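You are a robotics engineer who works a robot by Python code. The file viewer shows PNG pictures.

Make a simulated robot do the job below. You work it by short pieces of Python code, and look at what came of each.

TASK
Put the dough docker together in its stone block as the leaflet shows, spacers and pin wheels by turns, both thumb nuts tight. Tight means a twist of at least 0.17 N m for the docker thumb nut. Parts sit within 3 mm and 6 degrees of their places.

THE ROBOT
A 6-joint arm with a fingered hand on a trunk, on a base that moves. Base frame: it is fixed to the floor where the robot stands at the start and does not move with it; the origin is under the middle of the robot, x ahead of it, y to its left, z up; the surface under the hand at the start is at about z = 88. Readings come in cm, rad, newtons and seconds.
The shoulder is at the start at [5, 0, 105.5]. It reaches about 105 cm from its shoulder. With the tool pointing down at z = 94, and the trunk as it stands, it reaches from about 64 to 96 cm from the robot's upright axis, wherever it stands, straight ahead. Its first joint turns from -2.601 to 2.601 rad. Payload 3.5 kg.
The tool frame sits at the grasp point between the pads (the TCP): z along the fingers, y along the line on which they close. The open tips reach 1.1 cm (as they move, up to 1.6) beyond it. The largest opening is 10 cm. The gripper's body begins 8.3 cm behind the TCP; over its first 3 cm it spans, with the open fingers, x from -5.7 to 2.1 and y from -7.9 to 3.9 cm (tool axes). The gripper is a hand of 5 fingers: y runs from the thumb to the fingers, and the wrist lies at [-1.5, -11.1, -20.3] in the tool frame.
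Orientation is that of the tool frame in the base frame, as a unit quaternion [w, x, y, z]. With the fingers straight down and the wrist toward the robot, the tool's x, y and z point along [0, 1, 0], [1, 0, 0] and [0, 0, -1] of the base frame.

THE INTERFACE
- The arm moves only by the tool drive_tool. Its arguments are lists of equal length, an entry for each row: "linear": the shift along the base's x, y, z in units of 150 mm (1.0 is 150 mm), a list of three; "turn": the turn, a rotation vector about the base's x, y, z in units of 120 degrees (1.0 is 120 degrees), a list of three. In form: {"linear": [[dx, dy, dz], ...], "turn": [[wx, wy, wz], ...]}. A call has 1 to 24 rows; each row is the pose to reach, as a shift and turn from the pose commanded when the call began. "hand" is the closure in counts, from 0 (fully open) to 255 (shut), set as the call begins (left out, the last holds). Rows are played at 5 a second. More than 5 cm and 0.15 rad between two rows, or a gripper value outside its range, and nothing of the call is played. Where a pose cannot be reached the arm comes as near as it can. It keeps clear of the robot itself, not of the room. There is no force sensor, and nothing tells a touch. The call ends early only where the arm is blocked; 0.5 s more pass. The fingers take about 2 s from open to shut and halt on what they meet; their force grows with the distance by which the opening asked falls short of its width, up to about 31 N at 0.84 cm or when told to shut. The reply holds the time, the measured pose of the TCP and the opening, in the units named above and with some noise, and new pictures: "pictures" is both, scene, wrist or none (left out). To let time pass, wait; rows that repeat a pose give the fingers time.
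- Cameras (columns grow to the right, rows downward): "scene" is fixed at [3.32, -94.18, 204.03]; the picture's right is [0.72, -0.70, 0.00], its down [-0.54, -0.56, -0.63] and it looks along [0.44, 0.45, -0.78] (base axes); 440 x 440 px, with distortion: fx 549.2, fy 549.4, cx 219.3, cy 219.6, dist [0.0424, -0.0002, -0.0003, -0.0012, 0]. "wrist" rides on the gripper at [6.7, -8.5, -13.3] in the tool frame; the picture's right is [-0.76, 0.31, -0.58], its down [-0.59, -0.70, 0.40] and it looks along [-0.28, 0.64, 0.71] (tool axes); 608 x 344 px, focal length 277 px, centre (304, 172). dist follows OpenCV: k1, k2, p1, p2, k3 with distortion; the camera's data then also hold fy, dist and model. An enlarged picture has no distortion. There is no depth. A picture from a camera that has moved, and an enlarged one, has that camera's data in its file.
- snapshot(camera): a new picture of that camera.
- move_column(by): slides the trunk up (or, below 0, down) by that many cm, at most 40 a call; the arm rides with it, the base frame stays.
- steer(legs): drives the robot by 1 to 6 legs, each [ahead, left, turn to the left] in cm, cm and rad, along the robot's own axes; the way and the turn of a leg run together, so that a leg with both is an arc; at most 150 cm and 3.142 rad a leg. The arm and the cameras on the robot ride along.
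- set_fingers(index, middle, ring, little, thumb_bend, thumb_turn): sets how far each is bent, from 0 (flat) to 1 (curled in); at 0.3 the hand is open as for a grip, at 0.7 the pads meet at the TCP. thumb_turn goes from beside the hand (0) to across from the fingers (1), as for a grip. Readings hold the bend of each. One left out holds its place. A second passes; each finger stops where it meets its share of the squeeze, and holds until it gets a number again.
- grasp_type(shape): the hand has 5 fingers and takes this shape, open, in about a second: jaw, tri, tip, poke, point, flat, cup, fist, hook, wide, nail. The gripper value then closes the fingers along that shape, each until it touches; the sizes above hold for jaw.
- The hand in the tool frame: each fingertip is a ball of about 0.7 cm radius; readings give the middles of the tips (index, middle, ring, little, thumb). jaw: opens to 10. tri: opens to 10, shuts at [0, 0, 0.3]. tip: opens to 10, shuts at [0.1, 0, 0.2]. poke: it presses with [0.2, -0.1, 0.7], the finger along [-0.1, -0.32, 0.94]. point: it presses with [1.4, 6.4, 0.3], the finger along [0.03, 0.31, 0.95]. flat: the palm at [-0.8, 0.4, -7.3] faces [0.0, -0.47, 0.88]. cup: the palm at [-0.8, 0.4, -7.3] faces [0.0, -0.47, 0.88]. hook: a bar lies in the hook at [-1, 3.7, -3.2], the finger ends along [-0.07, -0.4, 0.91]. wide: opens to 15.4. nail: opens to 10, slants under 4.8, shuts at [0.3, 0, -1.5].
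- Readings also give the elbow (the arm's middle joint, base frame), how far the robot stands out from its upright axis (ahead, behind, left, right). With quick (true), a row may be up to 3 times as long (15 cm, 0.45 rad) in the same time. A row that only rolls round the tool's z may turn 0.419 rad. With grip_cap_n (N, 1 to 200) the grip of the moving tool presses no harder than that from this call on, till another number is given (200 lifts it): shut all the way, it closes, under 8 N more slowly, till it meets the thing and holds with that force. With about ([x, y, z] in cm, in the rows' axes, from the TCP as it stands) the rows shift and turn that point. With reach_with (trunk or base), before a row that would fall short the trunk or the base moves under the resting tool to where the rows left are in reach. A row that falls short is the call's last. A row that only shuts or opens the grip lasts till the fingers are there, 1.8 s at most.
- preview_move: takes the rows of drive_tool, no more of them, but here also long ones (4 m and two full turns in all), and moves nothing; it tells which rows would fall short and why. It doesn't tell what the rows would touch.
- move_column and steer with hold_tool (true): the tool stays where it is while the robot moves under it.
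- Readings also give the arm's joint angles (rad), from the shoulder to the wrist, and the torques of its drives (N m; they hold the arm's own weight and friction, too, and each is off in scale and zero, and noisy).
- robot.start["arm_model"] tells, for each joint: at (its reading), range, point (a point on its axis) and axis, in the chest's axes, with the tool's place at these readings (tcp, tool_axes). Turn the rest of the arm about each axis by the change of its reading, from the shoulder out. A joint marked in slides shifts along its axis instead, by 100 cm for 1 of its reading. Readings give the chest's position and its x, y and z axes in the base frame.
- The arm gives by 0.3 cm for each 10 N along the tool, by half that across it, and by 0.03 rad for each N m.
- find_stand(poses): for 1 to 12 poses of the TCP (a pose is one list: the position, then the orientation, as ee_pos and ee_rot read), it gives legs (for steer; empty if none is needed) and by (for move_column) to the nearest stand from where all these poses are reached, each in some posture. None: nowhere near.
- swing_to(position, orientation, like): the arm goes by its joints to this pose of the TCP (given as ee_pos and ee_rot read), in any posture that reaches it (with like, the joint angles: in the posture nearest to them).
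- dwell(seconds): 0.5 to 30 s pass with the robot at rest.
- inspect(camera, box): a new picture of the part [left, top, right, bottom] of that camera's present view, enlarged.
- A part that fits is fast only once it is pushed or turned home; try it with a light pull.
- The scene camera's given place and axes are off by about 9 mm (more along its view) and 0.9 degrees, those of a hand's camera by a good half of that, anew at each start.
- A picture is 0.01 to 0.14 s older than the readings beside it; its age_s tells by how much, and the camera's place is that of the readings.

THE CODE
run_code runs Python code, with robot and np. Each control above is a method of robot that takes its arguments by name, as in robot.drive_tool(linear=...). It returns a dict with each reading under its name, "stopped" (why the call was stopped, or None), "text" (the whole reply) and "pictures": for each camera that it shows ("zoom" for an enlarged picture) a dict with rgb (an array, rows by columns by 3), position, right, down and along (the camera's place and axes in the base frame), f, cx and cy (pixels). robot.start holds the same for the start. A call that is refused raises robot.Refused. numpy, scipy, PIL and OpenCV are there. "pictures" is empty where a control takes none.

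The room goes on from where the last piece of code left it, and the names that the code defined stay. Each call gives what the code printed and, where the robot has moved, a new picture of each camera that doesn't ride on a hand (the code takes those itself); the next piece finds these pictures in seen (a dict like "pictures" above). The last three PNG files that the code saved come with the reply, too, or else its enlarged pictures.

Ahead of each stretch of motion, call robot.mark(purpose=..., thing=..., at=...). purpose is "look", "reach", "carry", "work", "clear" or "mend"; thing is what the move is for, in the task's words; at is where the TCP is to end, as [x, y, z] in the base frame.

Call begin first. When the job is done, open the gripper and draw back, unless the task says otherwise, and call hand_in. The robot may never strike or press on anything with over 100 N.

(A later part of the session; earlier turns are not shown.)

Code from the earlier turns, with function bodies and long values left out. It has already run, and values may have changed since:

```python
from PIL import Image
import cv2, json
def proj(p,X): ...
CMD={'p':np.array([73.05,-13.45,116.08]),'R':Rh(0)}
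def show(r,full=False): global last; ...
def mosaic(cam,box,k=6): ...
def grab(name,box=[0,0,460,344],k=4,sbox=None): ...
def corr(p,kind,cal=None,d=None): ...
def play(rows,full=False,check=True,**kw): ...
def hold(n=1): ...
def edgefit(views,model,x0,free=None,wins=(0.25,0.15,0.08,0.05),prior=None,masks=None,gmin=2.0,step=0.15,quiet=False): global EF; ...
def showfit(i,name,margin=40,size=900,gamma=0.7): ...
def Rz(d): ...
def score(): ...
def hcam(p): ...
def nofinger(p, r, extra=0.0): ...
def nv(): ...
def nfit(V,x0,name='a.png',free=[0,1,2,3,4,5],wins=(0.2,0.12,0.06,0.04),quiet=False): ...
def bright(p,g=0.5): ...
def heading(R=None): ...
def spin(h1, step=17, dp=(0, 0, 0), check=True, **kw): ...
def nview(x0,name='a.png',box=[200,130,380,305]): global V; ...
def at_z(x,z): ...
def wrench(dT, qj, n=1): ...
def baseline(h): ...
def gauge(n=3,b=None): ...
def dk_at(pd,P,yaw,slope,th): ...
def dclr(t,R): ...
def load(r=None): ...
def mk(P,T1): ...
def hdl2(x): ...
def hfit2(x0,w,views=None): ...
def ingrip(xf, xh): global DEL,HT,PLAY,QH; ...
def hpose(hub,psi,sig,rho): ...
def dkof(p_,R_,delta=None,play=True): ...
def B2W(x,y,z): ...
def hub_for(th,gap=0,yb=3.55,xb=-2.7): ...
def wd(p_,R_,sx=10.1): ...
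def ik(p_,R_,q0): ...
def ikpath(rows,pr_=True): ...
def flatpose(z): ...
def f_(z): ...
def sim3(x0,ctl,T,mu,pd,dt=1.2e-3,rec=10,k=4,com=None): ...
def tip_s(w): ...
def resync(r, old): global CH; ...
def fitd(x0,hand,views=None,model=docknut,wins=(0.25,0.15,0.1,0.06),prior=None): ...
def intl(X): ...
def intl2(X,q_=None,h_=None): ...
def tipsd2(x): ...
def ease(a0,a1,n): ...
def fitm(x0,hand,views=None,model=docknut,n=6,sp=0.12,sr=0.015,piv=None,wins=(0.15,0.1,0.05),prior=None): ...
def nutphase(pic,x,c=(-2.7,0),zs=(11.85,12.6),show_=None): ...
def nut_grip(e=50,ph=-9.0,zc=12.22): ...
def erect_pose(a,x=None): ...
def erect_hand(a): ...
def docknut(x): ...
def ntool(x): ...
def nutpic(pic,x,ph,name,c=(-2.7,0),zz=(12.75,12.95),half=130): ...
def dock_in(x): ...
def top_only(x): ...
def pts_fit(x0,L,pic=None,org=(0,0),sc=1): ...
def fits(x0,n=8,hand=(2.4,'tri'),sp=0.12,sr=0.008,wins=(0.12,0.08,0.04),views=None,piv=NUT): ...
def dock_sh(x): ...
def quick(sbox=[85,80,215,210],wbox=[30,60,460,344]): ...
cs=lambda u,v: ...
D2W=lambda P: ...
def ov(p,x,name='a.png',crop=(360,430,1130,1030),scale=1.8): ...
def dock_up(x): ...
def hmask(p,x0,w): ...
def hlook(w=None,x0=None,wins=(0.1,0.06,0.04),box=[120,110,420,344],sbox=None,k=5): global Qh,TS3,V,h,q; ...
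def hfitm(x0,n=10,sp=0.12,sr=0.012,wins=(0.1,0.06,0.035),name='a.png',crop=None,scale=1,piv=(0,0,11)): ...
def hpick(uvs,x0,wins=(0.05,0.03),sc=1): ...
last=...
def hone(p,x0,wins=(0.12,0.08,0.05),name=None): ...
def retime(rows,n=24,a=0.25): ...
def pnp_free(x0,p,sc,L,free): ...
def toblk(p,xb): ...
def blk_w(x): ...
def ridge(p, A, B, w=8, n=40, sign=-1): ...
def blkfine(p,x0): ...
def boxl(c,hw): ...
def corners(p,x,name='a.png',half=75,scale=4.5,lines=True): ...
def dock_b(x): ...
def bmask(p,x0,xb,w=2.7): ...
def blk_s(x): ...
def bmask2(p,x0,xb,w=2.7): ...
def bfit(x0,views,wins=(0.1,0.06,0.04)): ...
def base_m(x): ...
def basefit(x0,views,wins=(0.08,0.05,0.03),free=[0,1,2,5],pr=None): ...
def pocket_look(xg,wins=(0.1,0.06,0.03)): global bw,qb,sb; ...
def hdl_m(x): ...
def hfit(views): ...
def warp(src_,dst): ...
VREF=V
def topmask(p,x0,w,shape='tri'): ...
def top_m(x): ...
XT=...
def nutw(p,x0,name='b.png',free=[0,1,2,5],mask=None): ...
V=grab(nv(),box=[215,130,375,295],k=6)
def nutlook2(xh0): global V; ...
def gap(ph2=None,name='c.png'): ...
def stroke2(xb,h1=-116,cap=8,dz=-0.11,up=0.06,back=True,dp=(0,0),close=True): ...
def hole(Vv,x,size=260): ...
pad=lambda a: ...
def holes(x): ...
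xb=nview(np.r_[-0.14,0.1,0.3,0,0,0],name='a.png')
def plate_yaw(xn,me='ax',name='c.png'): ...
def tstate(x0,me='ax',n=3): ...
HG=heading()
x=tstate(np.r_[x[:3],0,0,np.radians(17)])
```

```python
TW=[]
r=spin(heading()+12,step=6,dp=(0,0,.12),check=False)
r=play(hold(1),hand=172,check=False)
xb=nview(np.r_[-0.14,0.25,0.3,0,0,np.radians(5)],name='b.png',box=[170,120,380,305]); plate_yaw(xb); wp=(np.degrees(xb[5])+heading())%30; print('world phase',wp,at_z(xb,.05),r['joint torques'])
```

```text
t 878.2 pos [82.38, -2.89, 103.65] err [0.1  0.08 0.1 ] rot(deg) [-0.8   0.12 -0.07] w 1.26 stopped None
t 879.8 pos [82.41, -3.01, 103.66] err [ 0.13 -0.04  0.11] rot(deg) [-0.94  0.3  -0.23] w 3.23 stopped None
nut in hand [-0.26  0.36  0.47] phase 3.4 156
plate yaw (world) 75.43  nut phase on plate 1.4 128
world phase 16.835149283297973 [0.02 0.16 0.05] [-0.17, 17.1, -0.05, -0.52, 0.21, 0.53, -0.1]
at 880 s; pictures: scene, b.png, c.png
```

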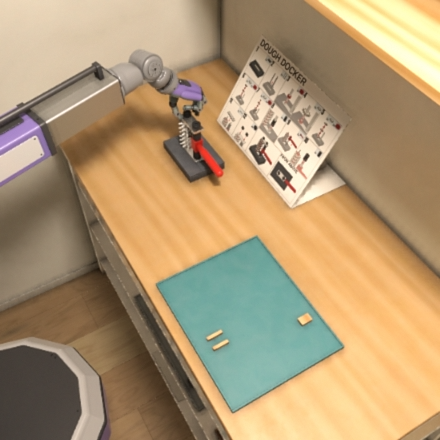

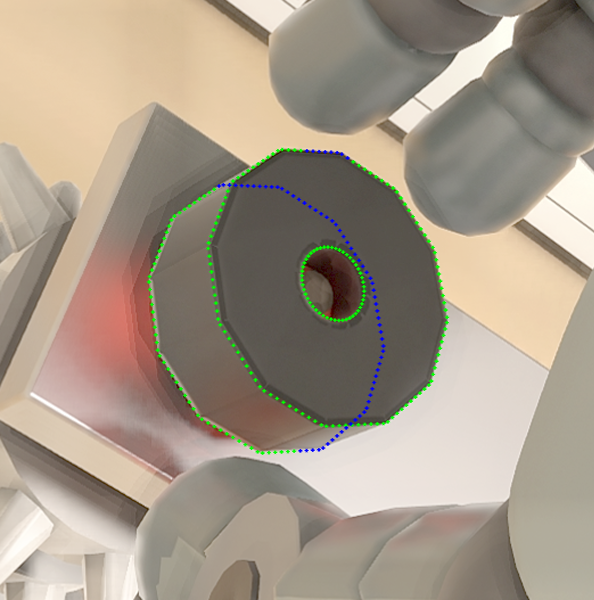

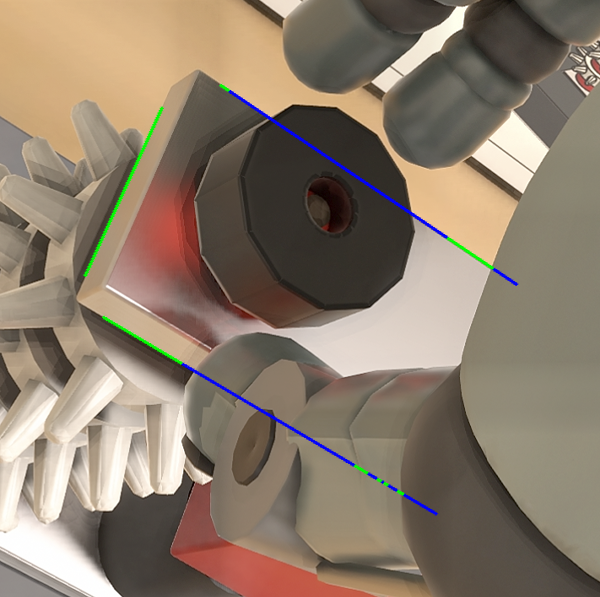

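```python
r=spin(-13.2,dp=Rz(heading()).apply([-0.03,.42,0]),check=False)
xb=nview(np.r_[-0.2,-0.08,0.45,0,0,0],name='b.png',box=[170,120,380,305]); print(r['joint torques'])
r=play(hold(3),hand=255,grip_cap_n=28,check=False); HG=heading(); print(r['fingertips'][:2],r['fingertips'][4],r['joint torques'])
x=nview(xb,name='b.png',box=[170,120,380,305])
r=spin(HG-12,step=5,dp=(0,0,-.1),check=False); x=tstate(np.r_[x[:3],0,0,np.radians(10)])
```

```text
t 880.4 pos [82.49, -2.59, 103.59] err [ 0.12 -0.04  0.04] rot(deg) [-0.8   0.09 -0.36] w 3.18 stopped None
nut in hand [-0.28 -0.08  0.48] phase -0.1 168
[0.35, 16.95, -0.5, 0.02, 0.4, 0.47, -0.14]
t 882.0 pos [82.46, -2.59, 103.57] err [ 0.09 -0.04  0.02] rot(deg) [-0.64  0.07 -0.45] w 1.53 stopped None
[[0.83, 1.28, 0.3], [-0.91, 1.38, 0.34]] [0.08, -1.71, 0.34] [0.46, 18.16, -0.62, 0.05, 0.22, 0.59, -0.07]
nut in hand [-0.17 -0.08  0.46] phase -0.2 93
t 883.1 pos [82.41, -2.58, 103.54] err [ 0.04 -0.03  0.09] rot(deg) [-0.69  0.24 -0.12] w 0.97 stopped None
last joint [0.03, 0.08, -0.05] force(hand axes) [-0.1 -0.1  0.1] twist 0.151 +- 0.049
nut in hand [-0.04 -0.22  0.48] phase 9.3 97
[[1.17, 1.01, 0.37], [-1.0, 1.49, 0.27]] [-0.31, -1.62, 0.23] err [ 0.04 -0.03  0.09]
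plate yaw (world) 75.12  nut phase on plate 28.9 99
at 884 s; pictures: scene, b.png, a.png, c.png
```

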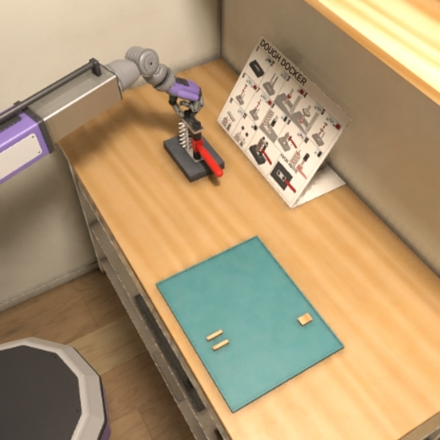

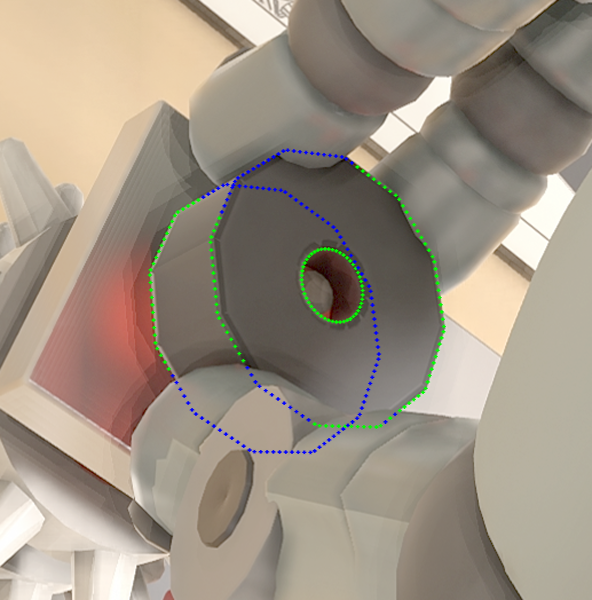

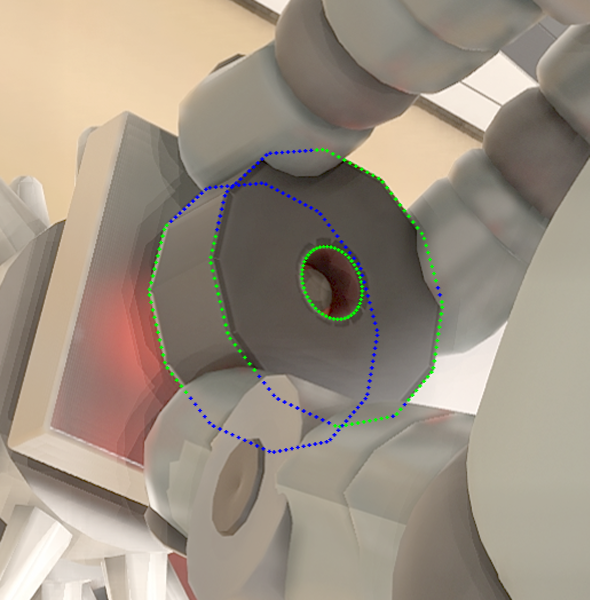

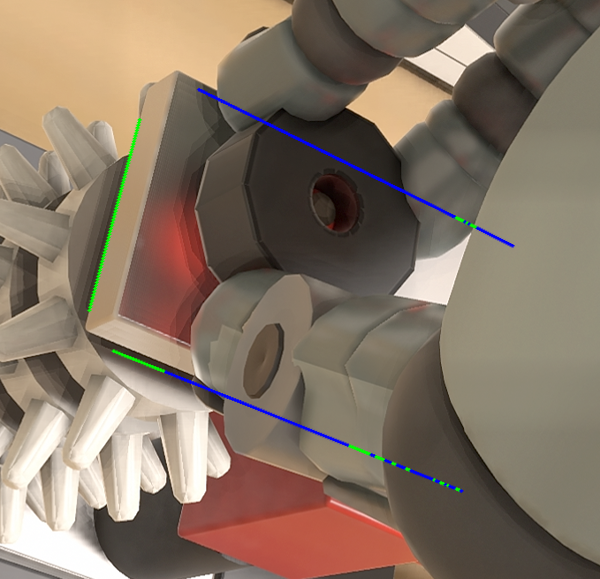

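```python
TW=[(7.5,.104),(15.1,.123),(19.5,.151)]
r=spin(HG-20,step=5,dp=Rz(heading()).apply([-.12,0,-.04]),check=False); x=tstate(np.r_[x[:3],0,0,np.radians(11)])
```

```text
t 885.0 pos [82.4, -2.42, 103.56] err [0.14 0.08 0.15] rot(deg) [-0.41  0.04  0.27] w 1.17 stopped None
last joint [-0.12, -0.03, -0.02] force(hand axes) [-0.2 -0.8 -2.8] twist 0.118 +- 0.048
nut in hand [ 0.66 -0.77 -0.67] phase -5.9 51
[[0.74, 1.32, 0.23], [-1.38, 1.06, 0.19]] [-0.36, -1.61, 0.23] err [0.14 0.08 0.15]
plate yaw (world) 75.75  nut phase on plate 5.1 80
at 886 s; pictures: scene, a.png, c.png
```

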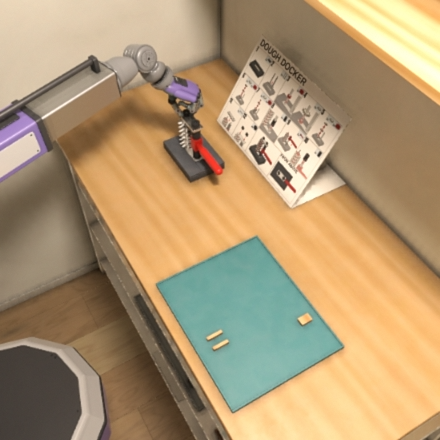

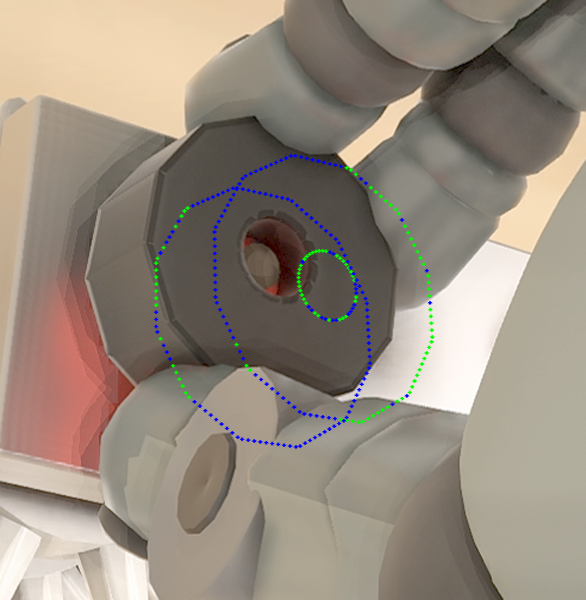

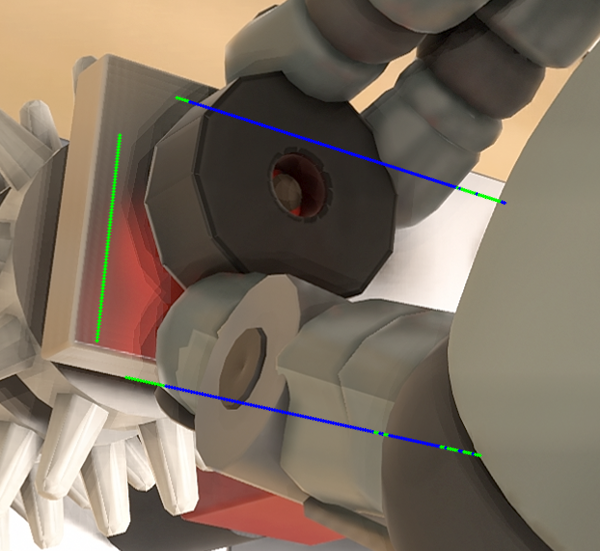

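```python
def nview2(x0,name='a.png',box=[170,120,380,305],new=True):
    global V
    if new: V=grab(nv(),box=box,k=6)
    V2=dict(V); V2['w']=bright(V['w']); best=None
    for d in([0,0],[.25,0],[-.25,0],[0,.25],[0,-.25]):
      for ph in(0,10,-10):
        x=nfit(V2,x0+[d[0],d[1],0,0,0,np.radians(ph)],name=None,free=[0,1,2,5],quiet=True); s=score()
        if best is None or s>best[0]: best=(s,x,showfit(0,None,size=600,margin=130,gamma=0.9))
      if best[0]>90: break
    s,x,im=best; Image.fromarray(im).save(name); x[5]=np.radians((np.degrees(x[5])+10)%30-10); print('nut in hand',x[:3],'phase %.1f'%np.degrees(x[5]),s); return x
x=nview2(np.r_[-.15,0,.5,0,0,np.radians(15)]); plate_yaw(x)
S_=corr(mosaic('scene',[160,95,233,168]),'s'); A=warp(corr(VREF['s'],'s'),S_); B=S_['rgb']
Image.fromarray(cv2.resize(np.hstack([B,np.clip(np.abs(A.astype(int)-B)*2,0,255).astype(np.uint8)]),None,fx=1.5,fy=1.5,interpolation=cv2.INTER_CUBIC)).save('b.png')
```

```text
nut in hand [-0.2   0.35  0.5 ] phase 13.6 106
plate yaw (world) 75.74  nut phase on plate 24.6 125
at 886 s; pictures: a.png, c.png, b.png
```

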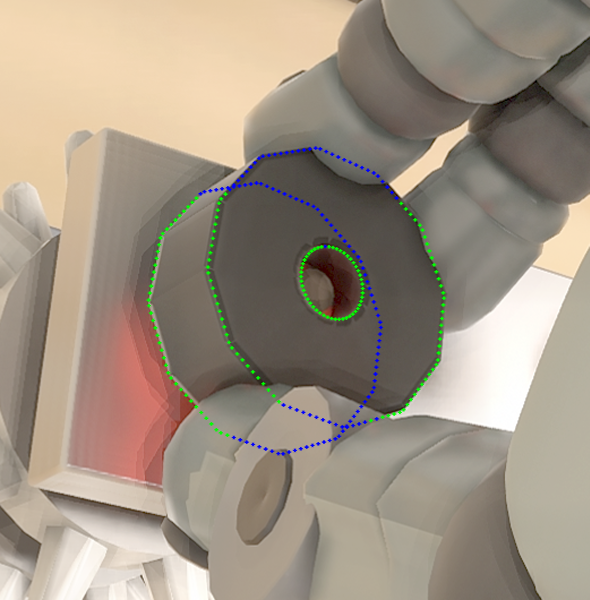

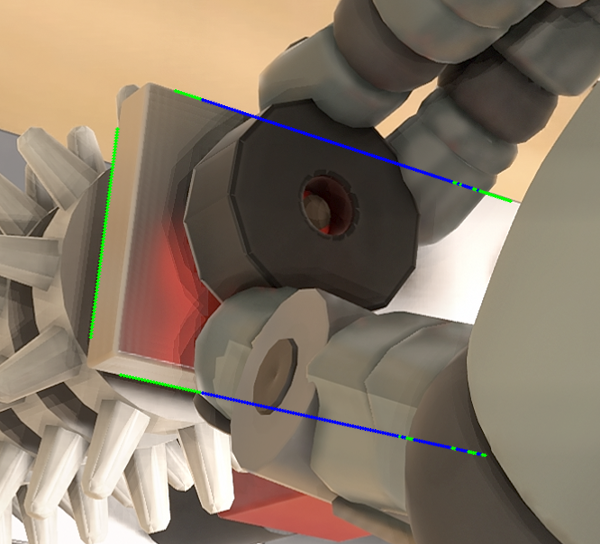

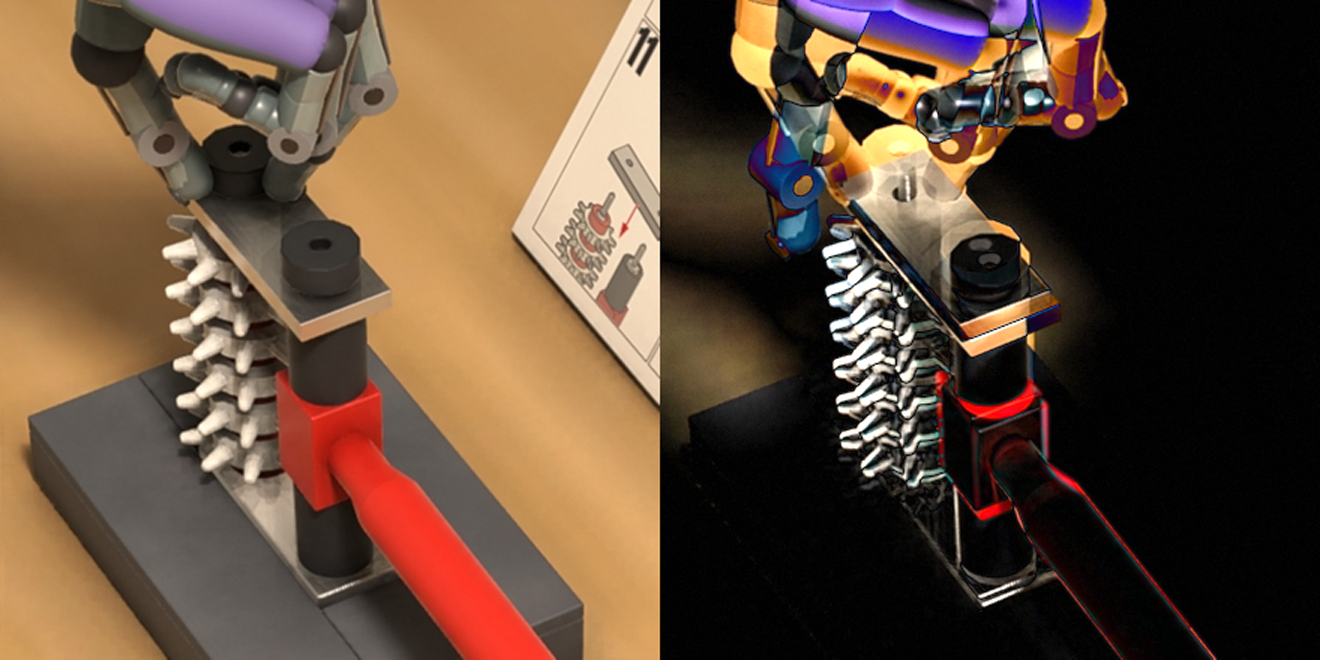

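```python
robot.mark(purpose='mend',thing='second thumb nut (let the frame settle, regrip)',at=CMD['p'].round(1).tolist())
r=play(hold(2),hand=172,check=False); print(r['fingertips'],r['joint torques'])
xb=nview2(np.r_[-.15,-.1,.5,0,0,np.radians(14)]); plate_yaw(xb)
def sdiff(name='b.png'):
    S_=corr(mosaic('scene',[160,95,233,168]),'s'); A=warp(corr(VREF['s'],'s'),S_); B=S_['rgb']
    Image.fromarray(cv2.resize(np.hstack([B,np.clip(np.abs(A.astype(int)-B)*2,0,255).astype(np.uint8)]),None,fx=1.5,fy=1.5,interpolation=cv2.INTER_CUBIC)).save(name)
sdiff()
```

```text
t 887.9 pos [82.43, -2.53, 103.34] err [ 0.17 -0.03 -0.07] rot(deg) [-0.42  0.29 -0.18] w 3.47 stopped None
[[0.83, 2.23, 0.47], [-0.83, 2.2, 0.41], [-2.35, -1.64, -4.06], [-3.33, -1.59, -4.89], [0.07, -2.49, 0.15]] [-0.09, 17.61, -0.22, -0.66, 0.01, 0.36, -0.08]
nut in hand [-0.11 -0.18  0.65] phase 14.1 158
plate yaw (world) 75.72  nut phase on plate 25.2 111
at 888 s; pictures: scene, a.png, c.png, b.png
```

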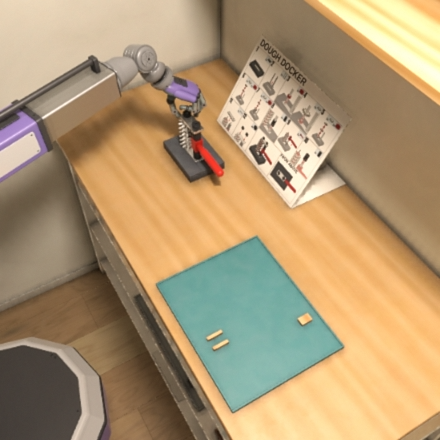

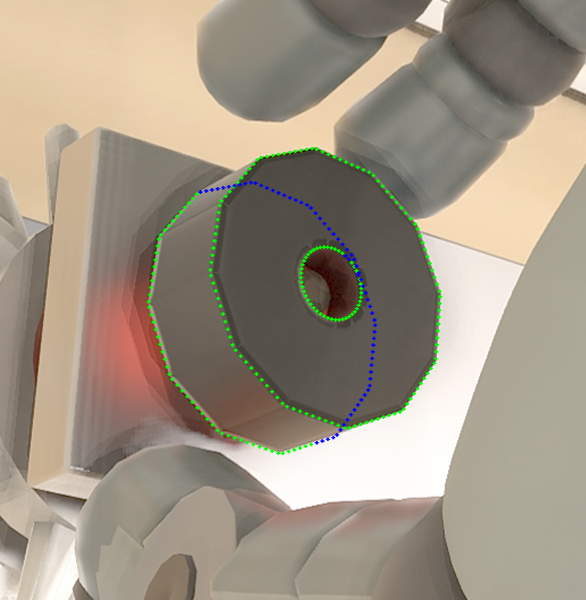

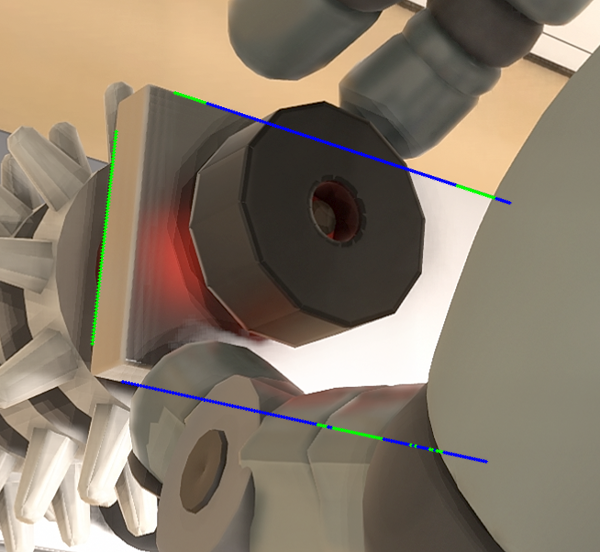

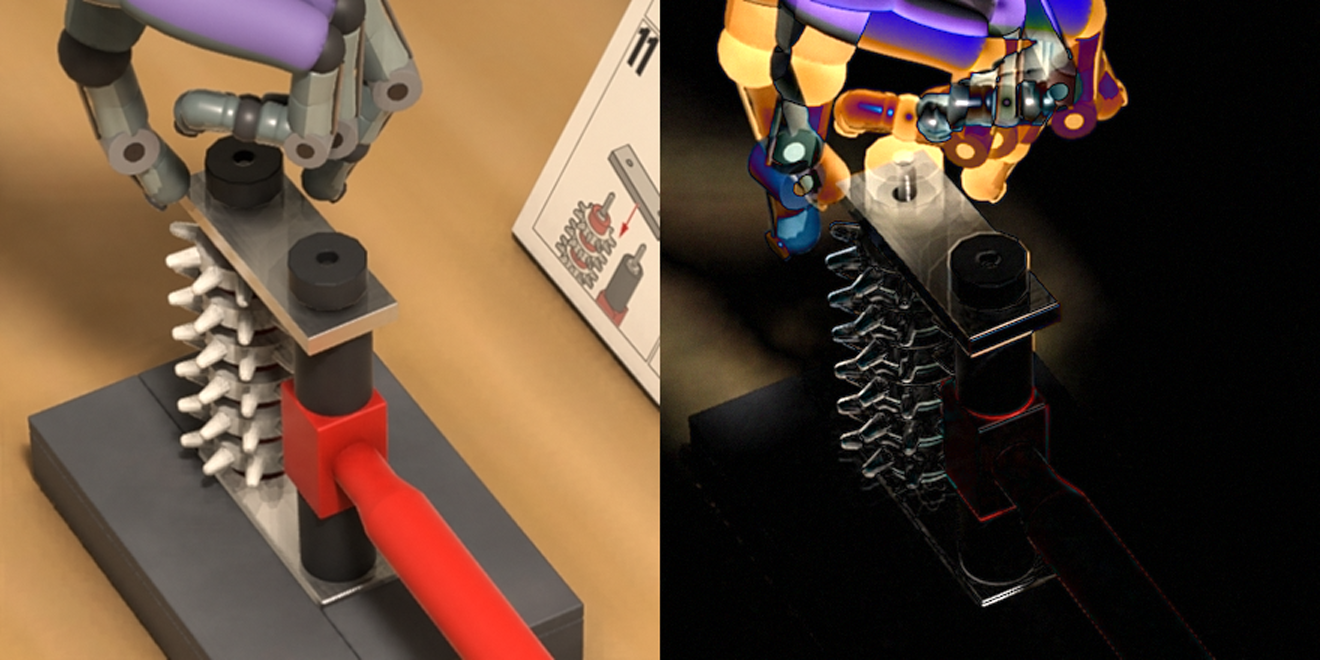

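```python
def true_pos(x): return at_z(x,x[2]-.24)
c=true_pos(xb); dp=Rz(heading()).apply([c[0],c[1],0])-Rz(-5).apply([-.06,-.43,0])+[0,0,c[2]-.16]; print(c,dp,last['bend'])
robot.mark(purpose='work',thing='second thumb nut (tighten)',at=(CMD['p']+dp).round(1).tolist())
r=spin(-5,step=21,dp=dp,check=False,grip_cap_n=12); print(r['bend'],r['joint torques'])
r=robot.set_fingers(index=0.56,middle=0.57,ring=0.68,thumb_bend=0.57); show(r); print(r['bend'],r['fingertips'],r['shape'],r['joint torques'])
xb=nview2(np.r_[-.22,-.31,.4,0,0,np.radians(-14)]); print(true_pos(xb)); sdiff()
```

```text
[ 0.06 -0.3   0.41] [-0.02  0.14  0.25] [0.57, 0.57, 0.94, 0.96, 0.56, 1.0]
t 889.0 pos [82.36, -2.31, 103.67] err [0.12 0.05 0.01] rot(deg) [-0.73 -0.05 -0.11] w 3.44 stopped None
[0.57, 0.57, 0.94, 0.96, 0.56, 1.0] [0.7, 16.73, -0.33, -0.26, 0.54, 0.55, 0.01]
t 890.3 pos [82.37, -2.34, 103.64] err [ 0.13  0.02 -0.02] rot(deg) [-0.57 -0.06 -0.11] w 3.49 stopped None
[0.57, 0.56, 0.85, 0.96, 0.55, 1.0] [[0.59, 2.44, 0.38], [-1.1, 2.5, 0.36], [-2.5, -0.96, -2.67], [-3.43, -1.52, -4.85], [0.07, -2.49, 0.15]] fingers [-0.27, 17.17, -0.21, -0.18, 0.38, 0.57, -0.13]
nut in hand [-0.16 -0.25  0.38] phase 15.7 168
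[-0.   -0.37  0.14]
at 890 s; pictures: scene, a.png, b.png
```

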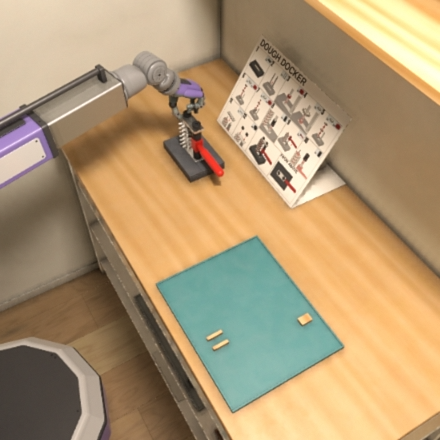

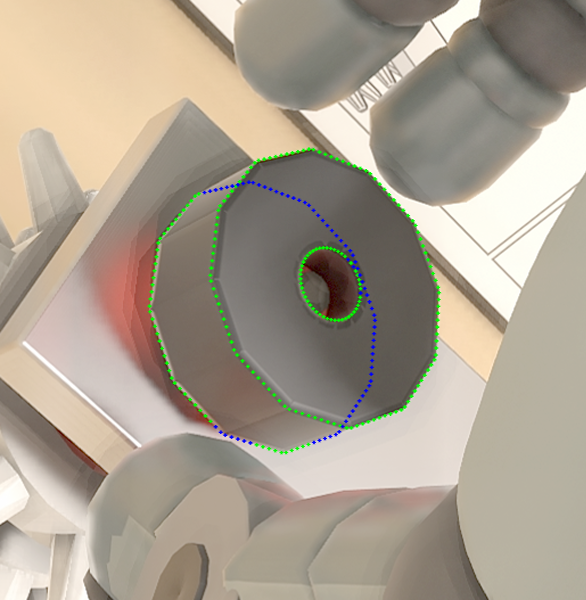

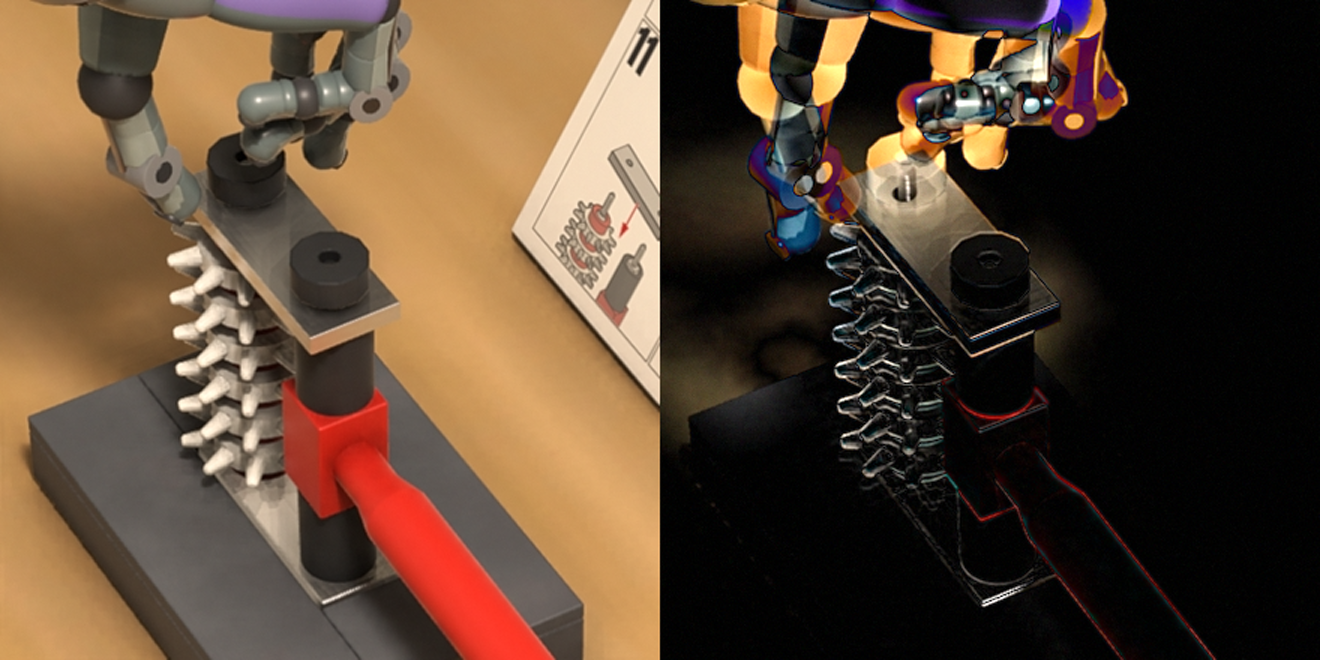

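```python
c=true_pos(xb); dp=Rz(heading()).apply([c[0]+.06,c[1]+.53,0]); h1=heading()+np.degrees(xb[5])-30+17
r=spin(h1,dp=dp,check=False); print(r['bend'],r['fingertips'],r['shape'],r['joint torques'])
r=robot.dwell(seconds=0.5); show(r); print(r['bend'],r['fingertips'],r['joint torques'])
xb=nview2(np.r_[-.22,-.41,.4,0,0,np.radians(13)]); print(true_pos(xb)); sdiff()
```

```text
t 891.1 pos [82.42, -2.25, 103.7] err [ 0.11 -0.04  0.04] rot(deg) [-0.89  0.1  -0.46] w 3.49 stopped None
[0.57, 0.56, 0.82, 0.96, 0.55, 1.0] [[0.59, 2.44, 0.38], [-1.1, 2.5, 0.36], [-2.49, -0.79, -2.13], [-3.43, -1.52, -4.85], [0.07, -2.49, 0.15]] fingers [-0.38, 17.72, 0.24, -0.18, 0.51, 0.53, -0.06]
t 891.6 pos [82.42, -2.25, 103.7] err [ 0.11 -0.04  0.04] rot(deg) [-0.73  0.1  -0.46] w 3.49 stopped None
[0.57, 0.56, 0.81, 0.96, 0.55, 1.0] [[0.59, 2.44, 0.38], [-1.1, 2.5, 0.36], [-2.58, -0.62, -1.76], [-3.43, -1.52, -4.85], [0.07, -2.49, 0.15]] [0.08, 17.65, -0.73, -0.08, 0.6, 0.53, -0.1]
nut in hand [-0.19 -0.41  0.39] phase 13.0 169
[-0.03 -0.54  0.15]
at 892 s; pictures: scene, a.png, b.png
```

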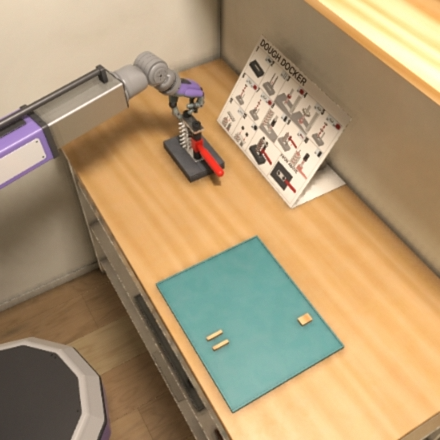

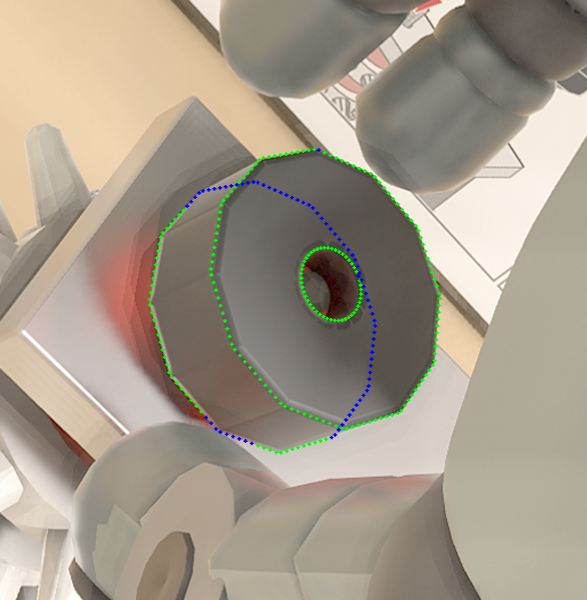

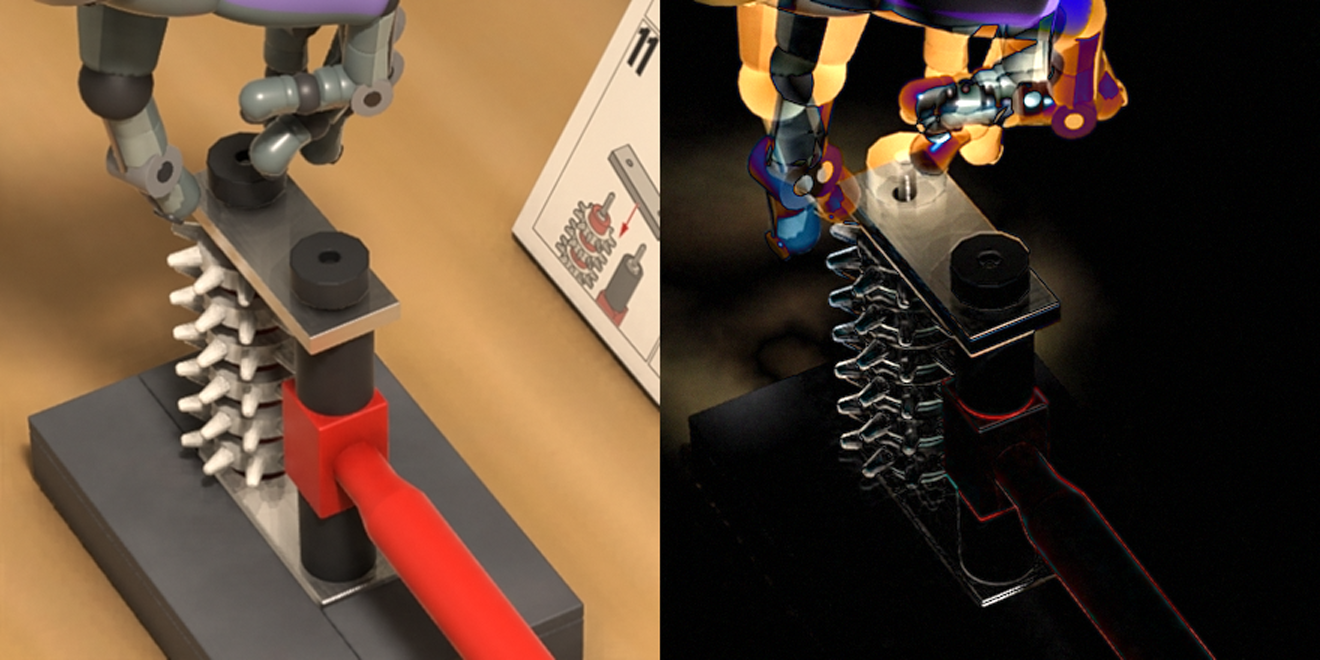

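```python
r=robot.set_fingers(index=0.615,middle=0.70,ring=0.70,thumb_bend=0.70); show(r); print(r['bend'],r['fingertips'],r['joint torques'])
def tst(x0,me='ax',n=3):
    global last
    T=[]
    for k in range(n): last=robot.dwell(seconds=0.5); T.append(last['joint torques'])
    T=np.array(T); w,s=wrench(T.mean(0)-baseline(heading())-[0,.15,0,0,0,.1,.006],last['joint angles'],n); Q=Rz(heading()).inv(); print('t',last['clock'],'j6',T[:,6].tolist(),'force',Q.apply(w[:3]).round(1),'twist %.3f'%(-w[5]))
    x=nview2(x0); f=last['fingertips']; print('true',true_pos(x).round(2),last['bend'],f[:3],f[4],'err',(np.array(last['ee_pos'])-CMD['p']).round(2)); plate_yaw(x,me); return x
x=tst(xb); sdiff()
```

```text
t 892.9 pos [82.45, -2.34, 103.86] err [ 0.14 -0.13  0.2 ] rot(deg) [-0.73 -0.07 -0.46] w 1.45 stopped None
[0.57, 0.54, 0.78, 0.96, 0.72, 1.0] [[0.58, 2.0, 0.43], [-1.23, 2.32, 0.81], [-2.56, -0.51, -1.11], [-3.43, -1.52, -4.85], [-0.02, -0.87, 0.23]] [-0.62, 15.89, -0.48, -0.43, 0.46, 0.26, -0.05]
t 894.5 j6 [-0.08, -0.1, -0.09] force [-0.4 -0.  -2.1] twist 0.029
nut in hand [ 0.38 -0.9  -0.47] phase 6.5 54
true [ 0.54 -1.03 -0.71] [0.58, 0.54, 0.78, 0.96, 0.72, 1.0] [[0.58, 2.0, 0.43], [-1.31, 2.43, 0.85], [-2.6, -0.54, -1.1]] [-0.06, -0.85, 0.4] err [ 0.14 -0.11  0.19]
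plate yaw (world) 77.13  nut phase on plate 17.0 78
at 894 s; pictures: scene, a.png, c.png, b.png
```

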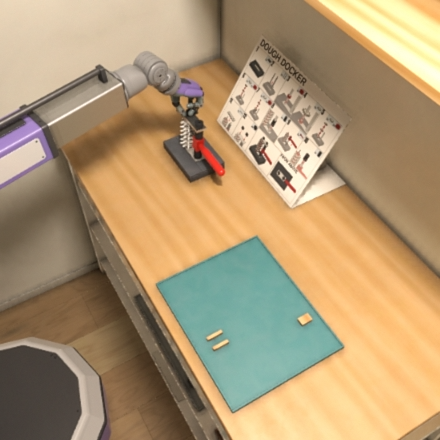

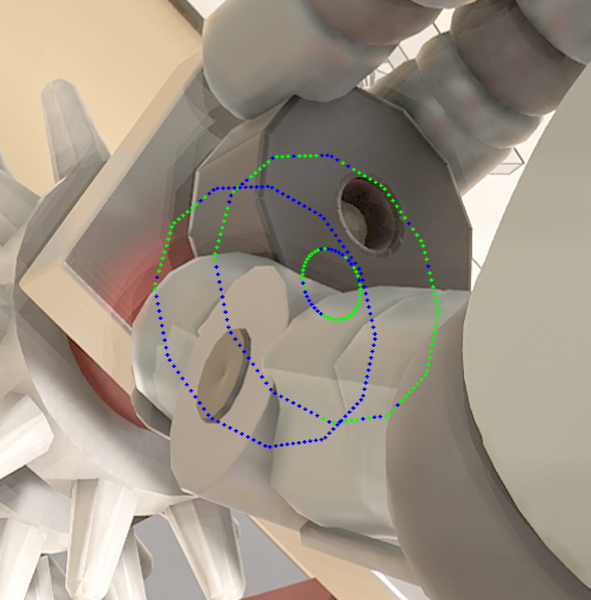

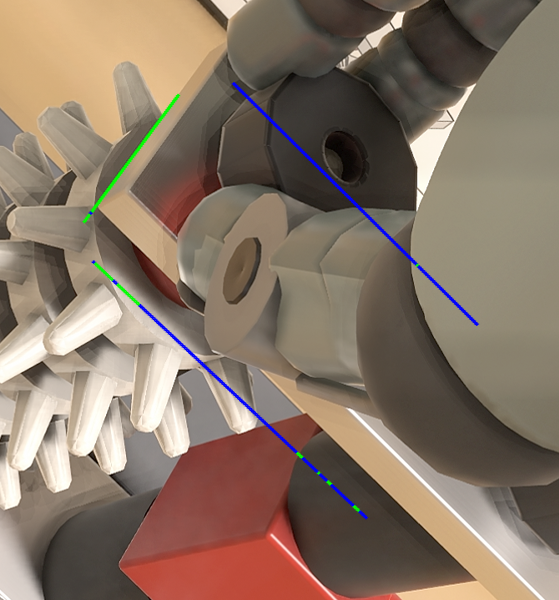

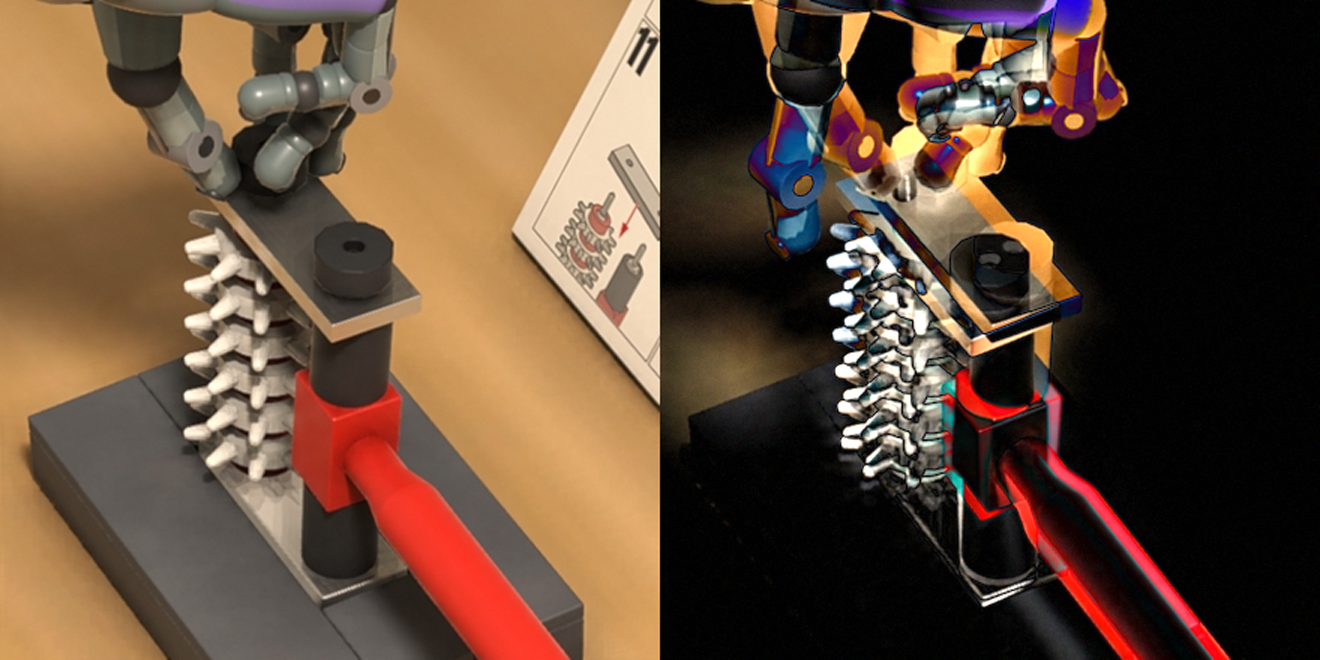

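```python
robot.mark(purpose='mend',thing='dough docker (let it settle in the pocket)',at=CMD['p'].round(1).tolist())
r=robot.set_fingers(index=0.56,middle=0.55,thumb_bend=0.55); show(r); print(r['bend'],r['fingertips'],r['joint torques'])
r=robot.dwell(seconds=0.5); show(r); print(r['bend'],r['fingertips'],r['joint torques'])
xb=nview2(np.r_[-.19,-.41,.4,0,0,np.radians(13)]); print(true_pos(xb)); plate_yaw(xb); sdiff()
```

```text
t 895.7 pos [82.6, -2.21, 103.7] err [0.29 0.   0.04] rot(deg) [-0.65  0.01 -0.46] w 3.74 stopped None
[0.55, 0.54, 0.74, 0.96, 0.55, 1.0] [[0.61, 2.51, 0.4], [-1.04, 2.71, 0.45], [-2.6, 0.15, -0.49], [-3.43, -1.52, -4.85], [-0.19, -2.74, 0.37]] [-0.37, 17.43, -0.38, -0.4, 0.45, 0.58, -0.08]
t 896.2 pos [82.6, -2.21, 103.69] err [0.29 0.   0.03] rot(deg) [-0.65  0.01 -0.46] w 3.71 stopped None
[0.55, 0.55, 0.72, 0.96, 0.55, 1.0] [[0.61, 2.51, 0.4], [-1.1, 2.61, 0.43], [-2.76, 0.38, -0.2], [-3.43, -1.52, -4.85], [-0.19, -2.74, 0.37]] [0.02, 17.28, 0.04, -0.25, 0.47, 0.56, -0.1]
nut in hand [-0.19 -0.41  0.39] phase 13.0 174
[-0.03 -0.54  0.15]
plate yaw (world) 76.32  nut phase on plate 24.4 114
at 896 s; pictures: scene, a.png, c.png, b.png
```

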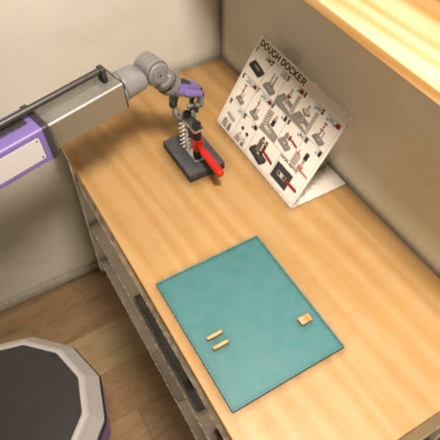

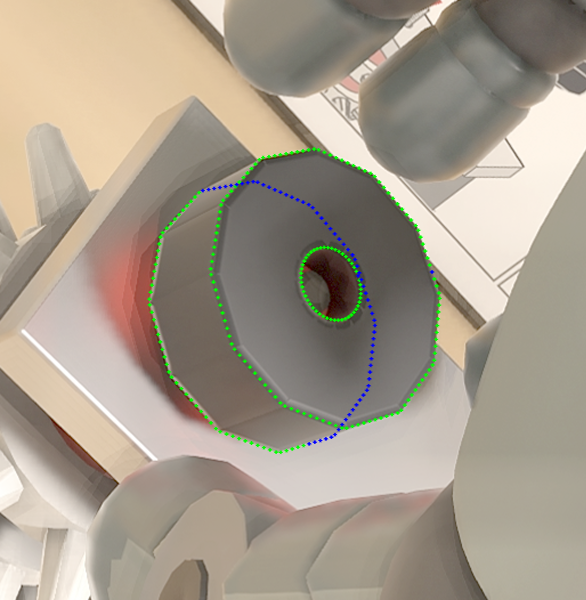

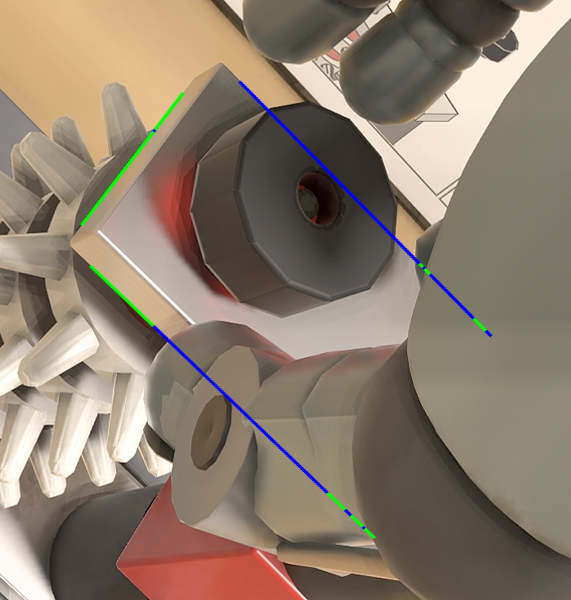

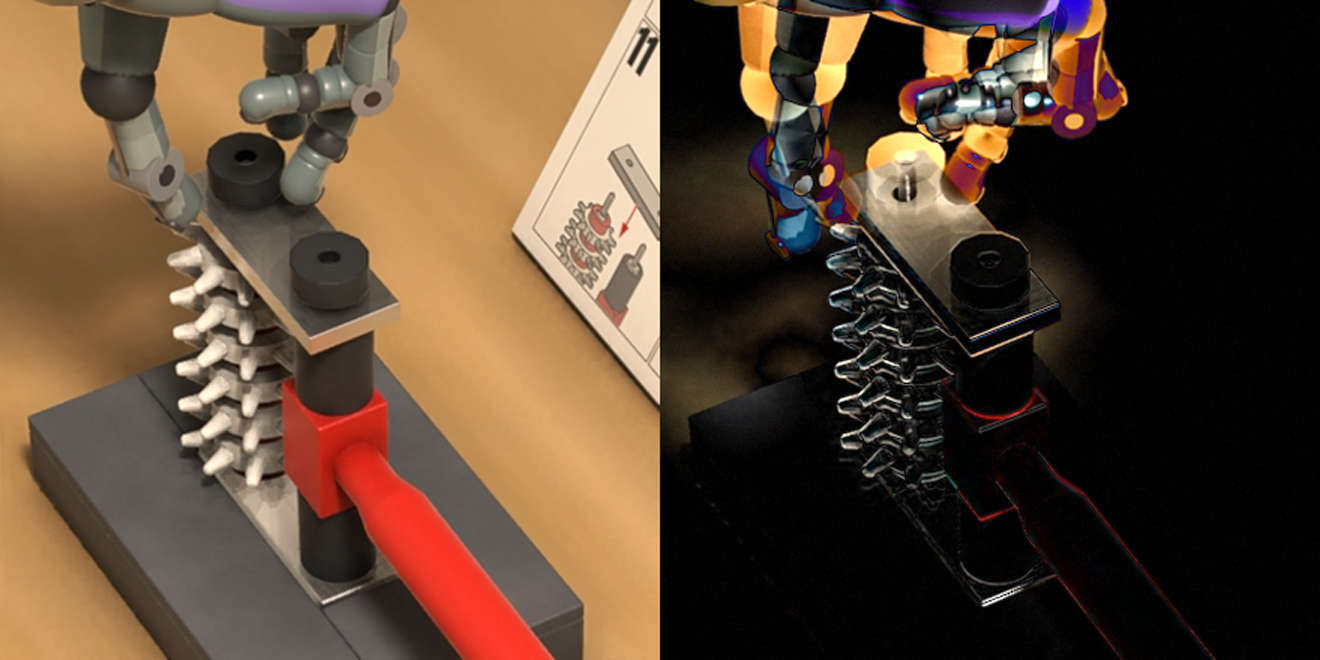

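```python
def setup(xb,yn=-.15,ph=-3,hmax=18,hand=172,z=.16):
    c=true_pos(xb); wp=(np.degrees(xb[5])+heading()-ph)%30; h1=wp if wp<hmax else wp-30
    dp=Rz(heading()).apply([c[0],c[1],0])-Rz(h1).apply([0.0,yn,0])+[0,0,c[2]-z]
    r=spin(h1,step=21,dp=dp,check=False,hand=hand); print(r['shape'],r['fingertips']); return r
robot.mark(purpose='work',thing='second thumb nut (tighten)',at=CMD['p'].round(1).tolist())
r=setup(xb)
```

```text
t 897.1 pos [82.26, -2.62, 103.81] err [ 0.03 -0.01  0.15] rot(deg) [-0.79 -0.26 -0.2 ] w 3.14 stopped None
tri [[0.93, 2.44, 0.37], [-0.9, 2.27, 0.38], [-2.44, -1.57, -3.97], [-3.43, -1.52, -4.85], [-0.02, -2.4, 0.33]]
at 897 s; pictures: scene
```

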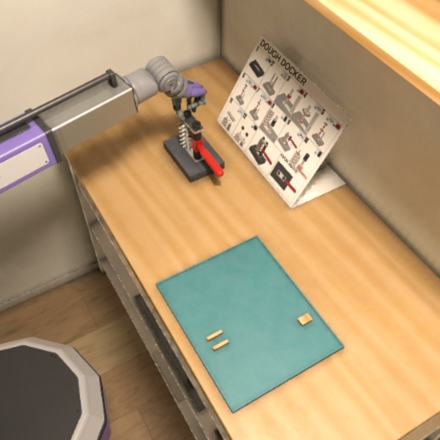

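```python
xb=nview2(np.r_[-.16,-.03,.35,0,0,np.radians(-3)]); print(heading(),true_pos(xb)); plate_yaw(xb); sdiff()
```

```text
nut in hand [-0.16 -0.07  0.41] phase -3.3 162
13.689316687630395 [-0.   -0.19  0.17]
plate yaw (world) 75.81  nut phase on plate 24.6 123
at 897 s; pictures: a.png, c.png, b.png
```

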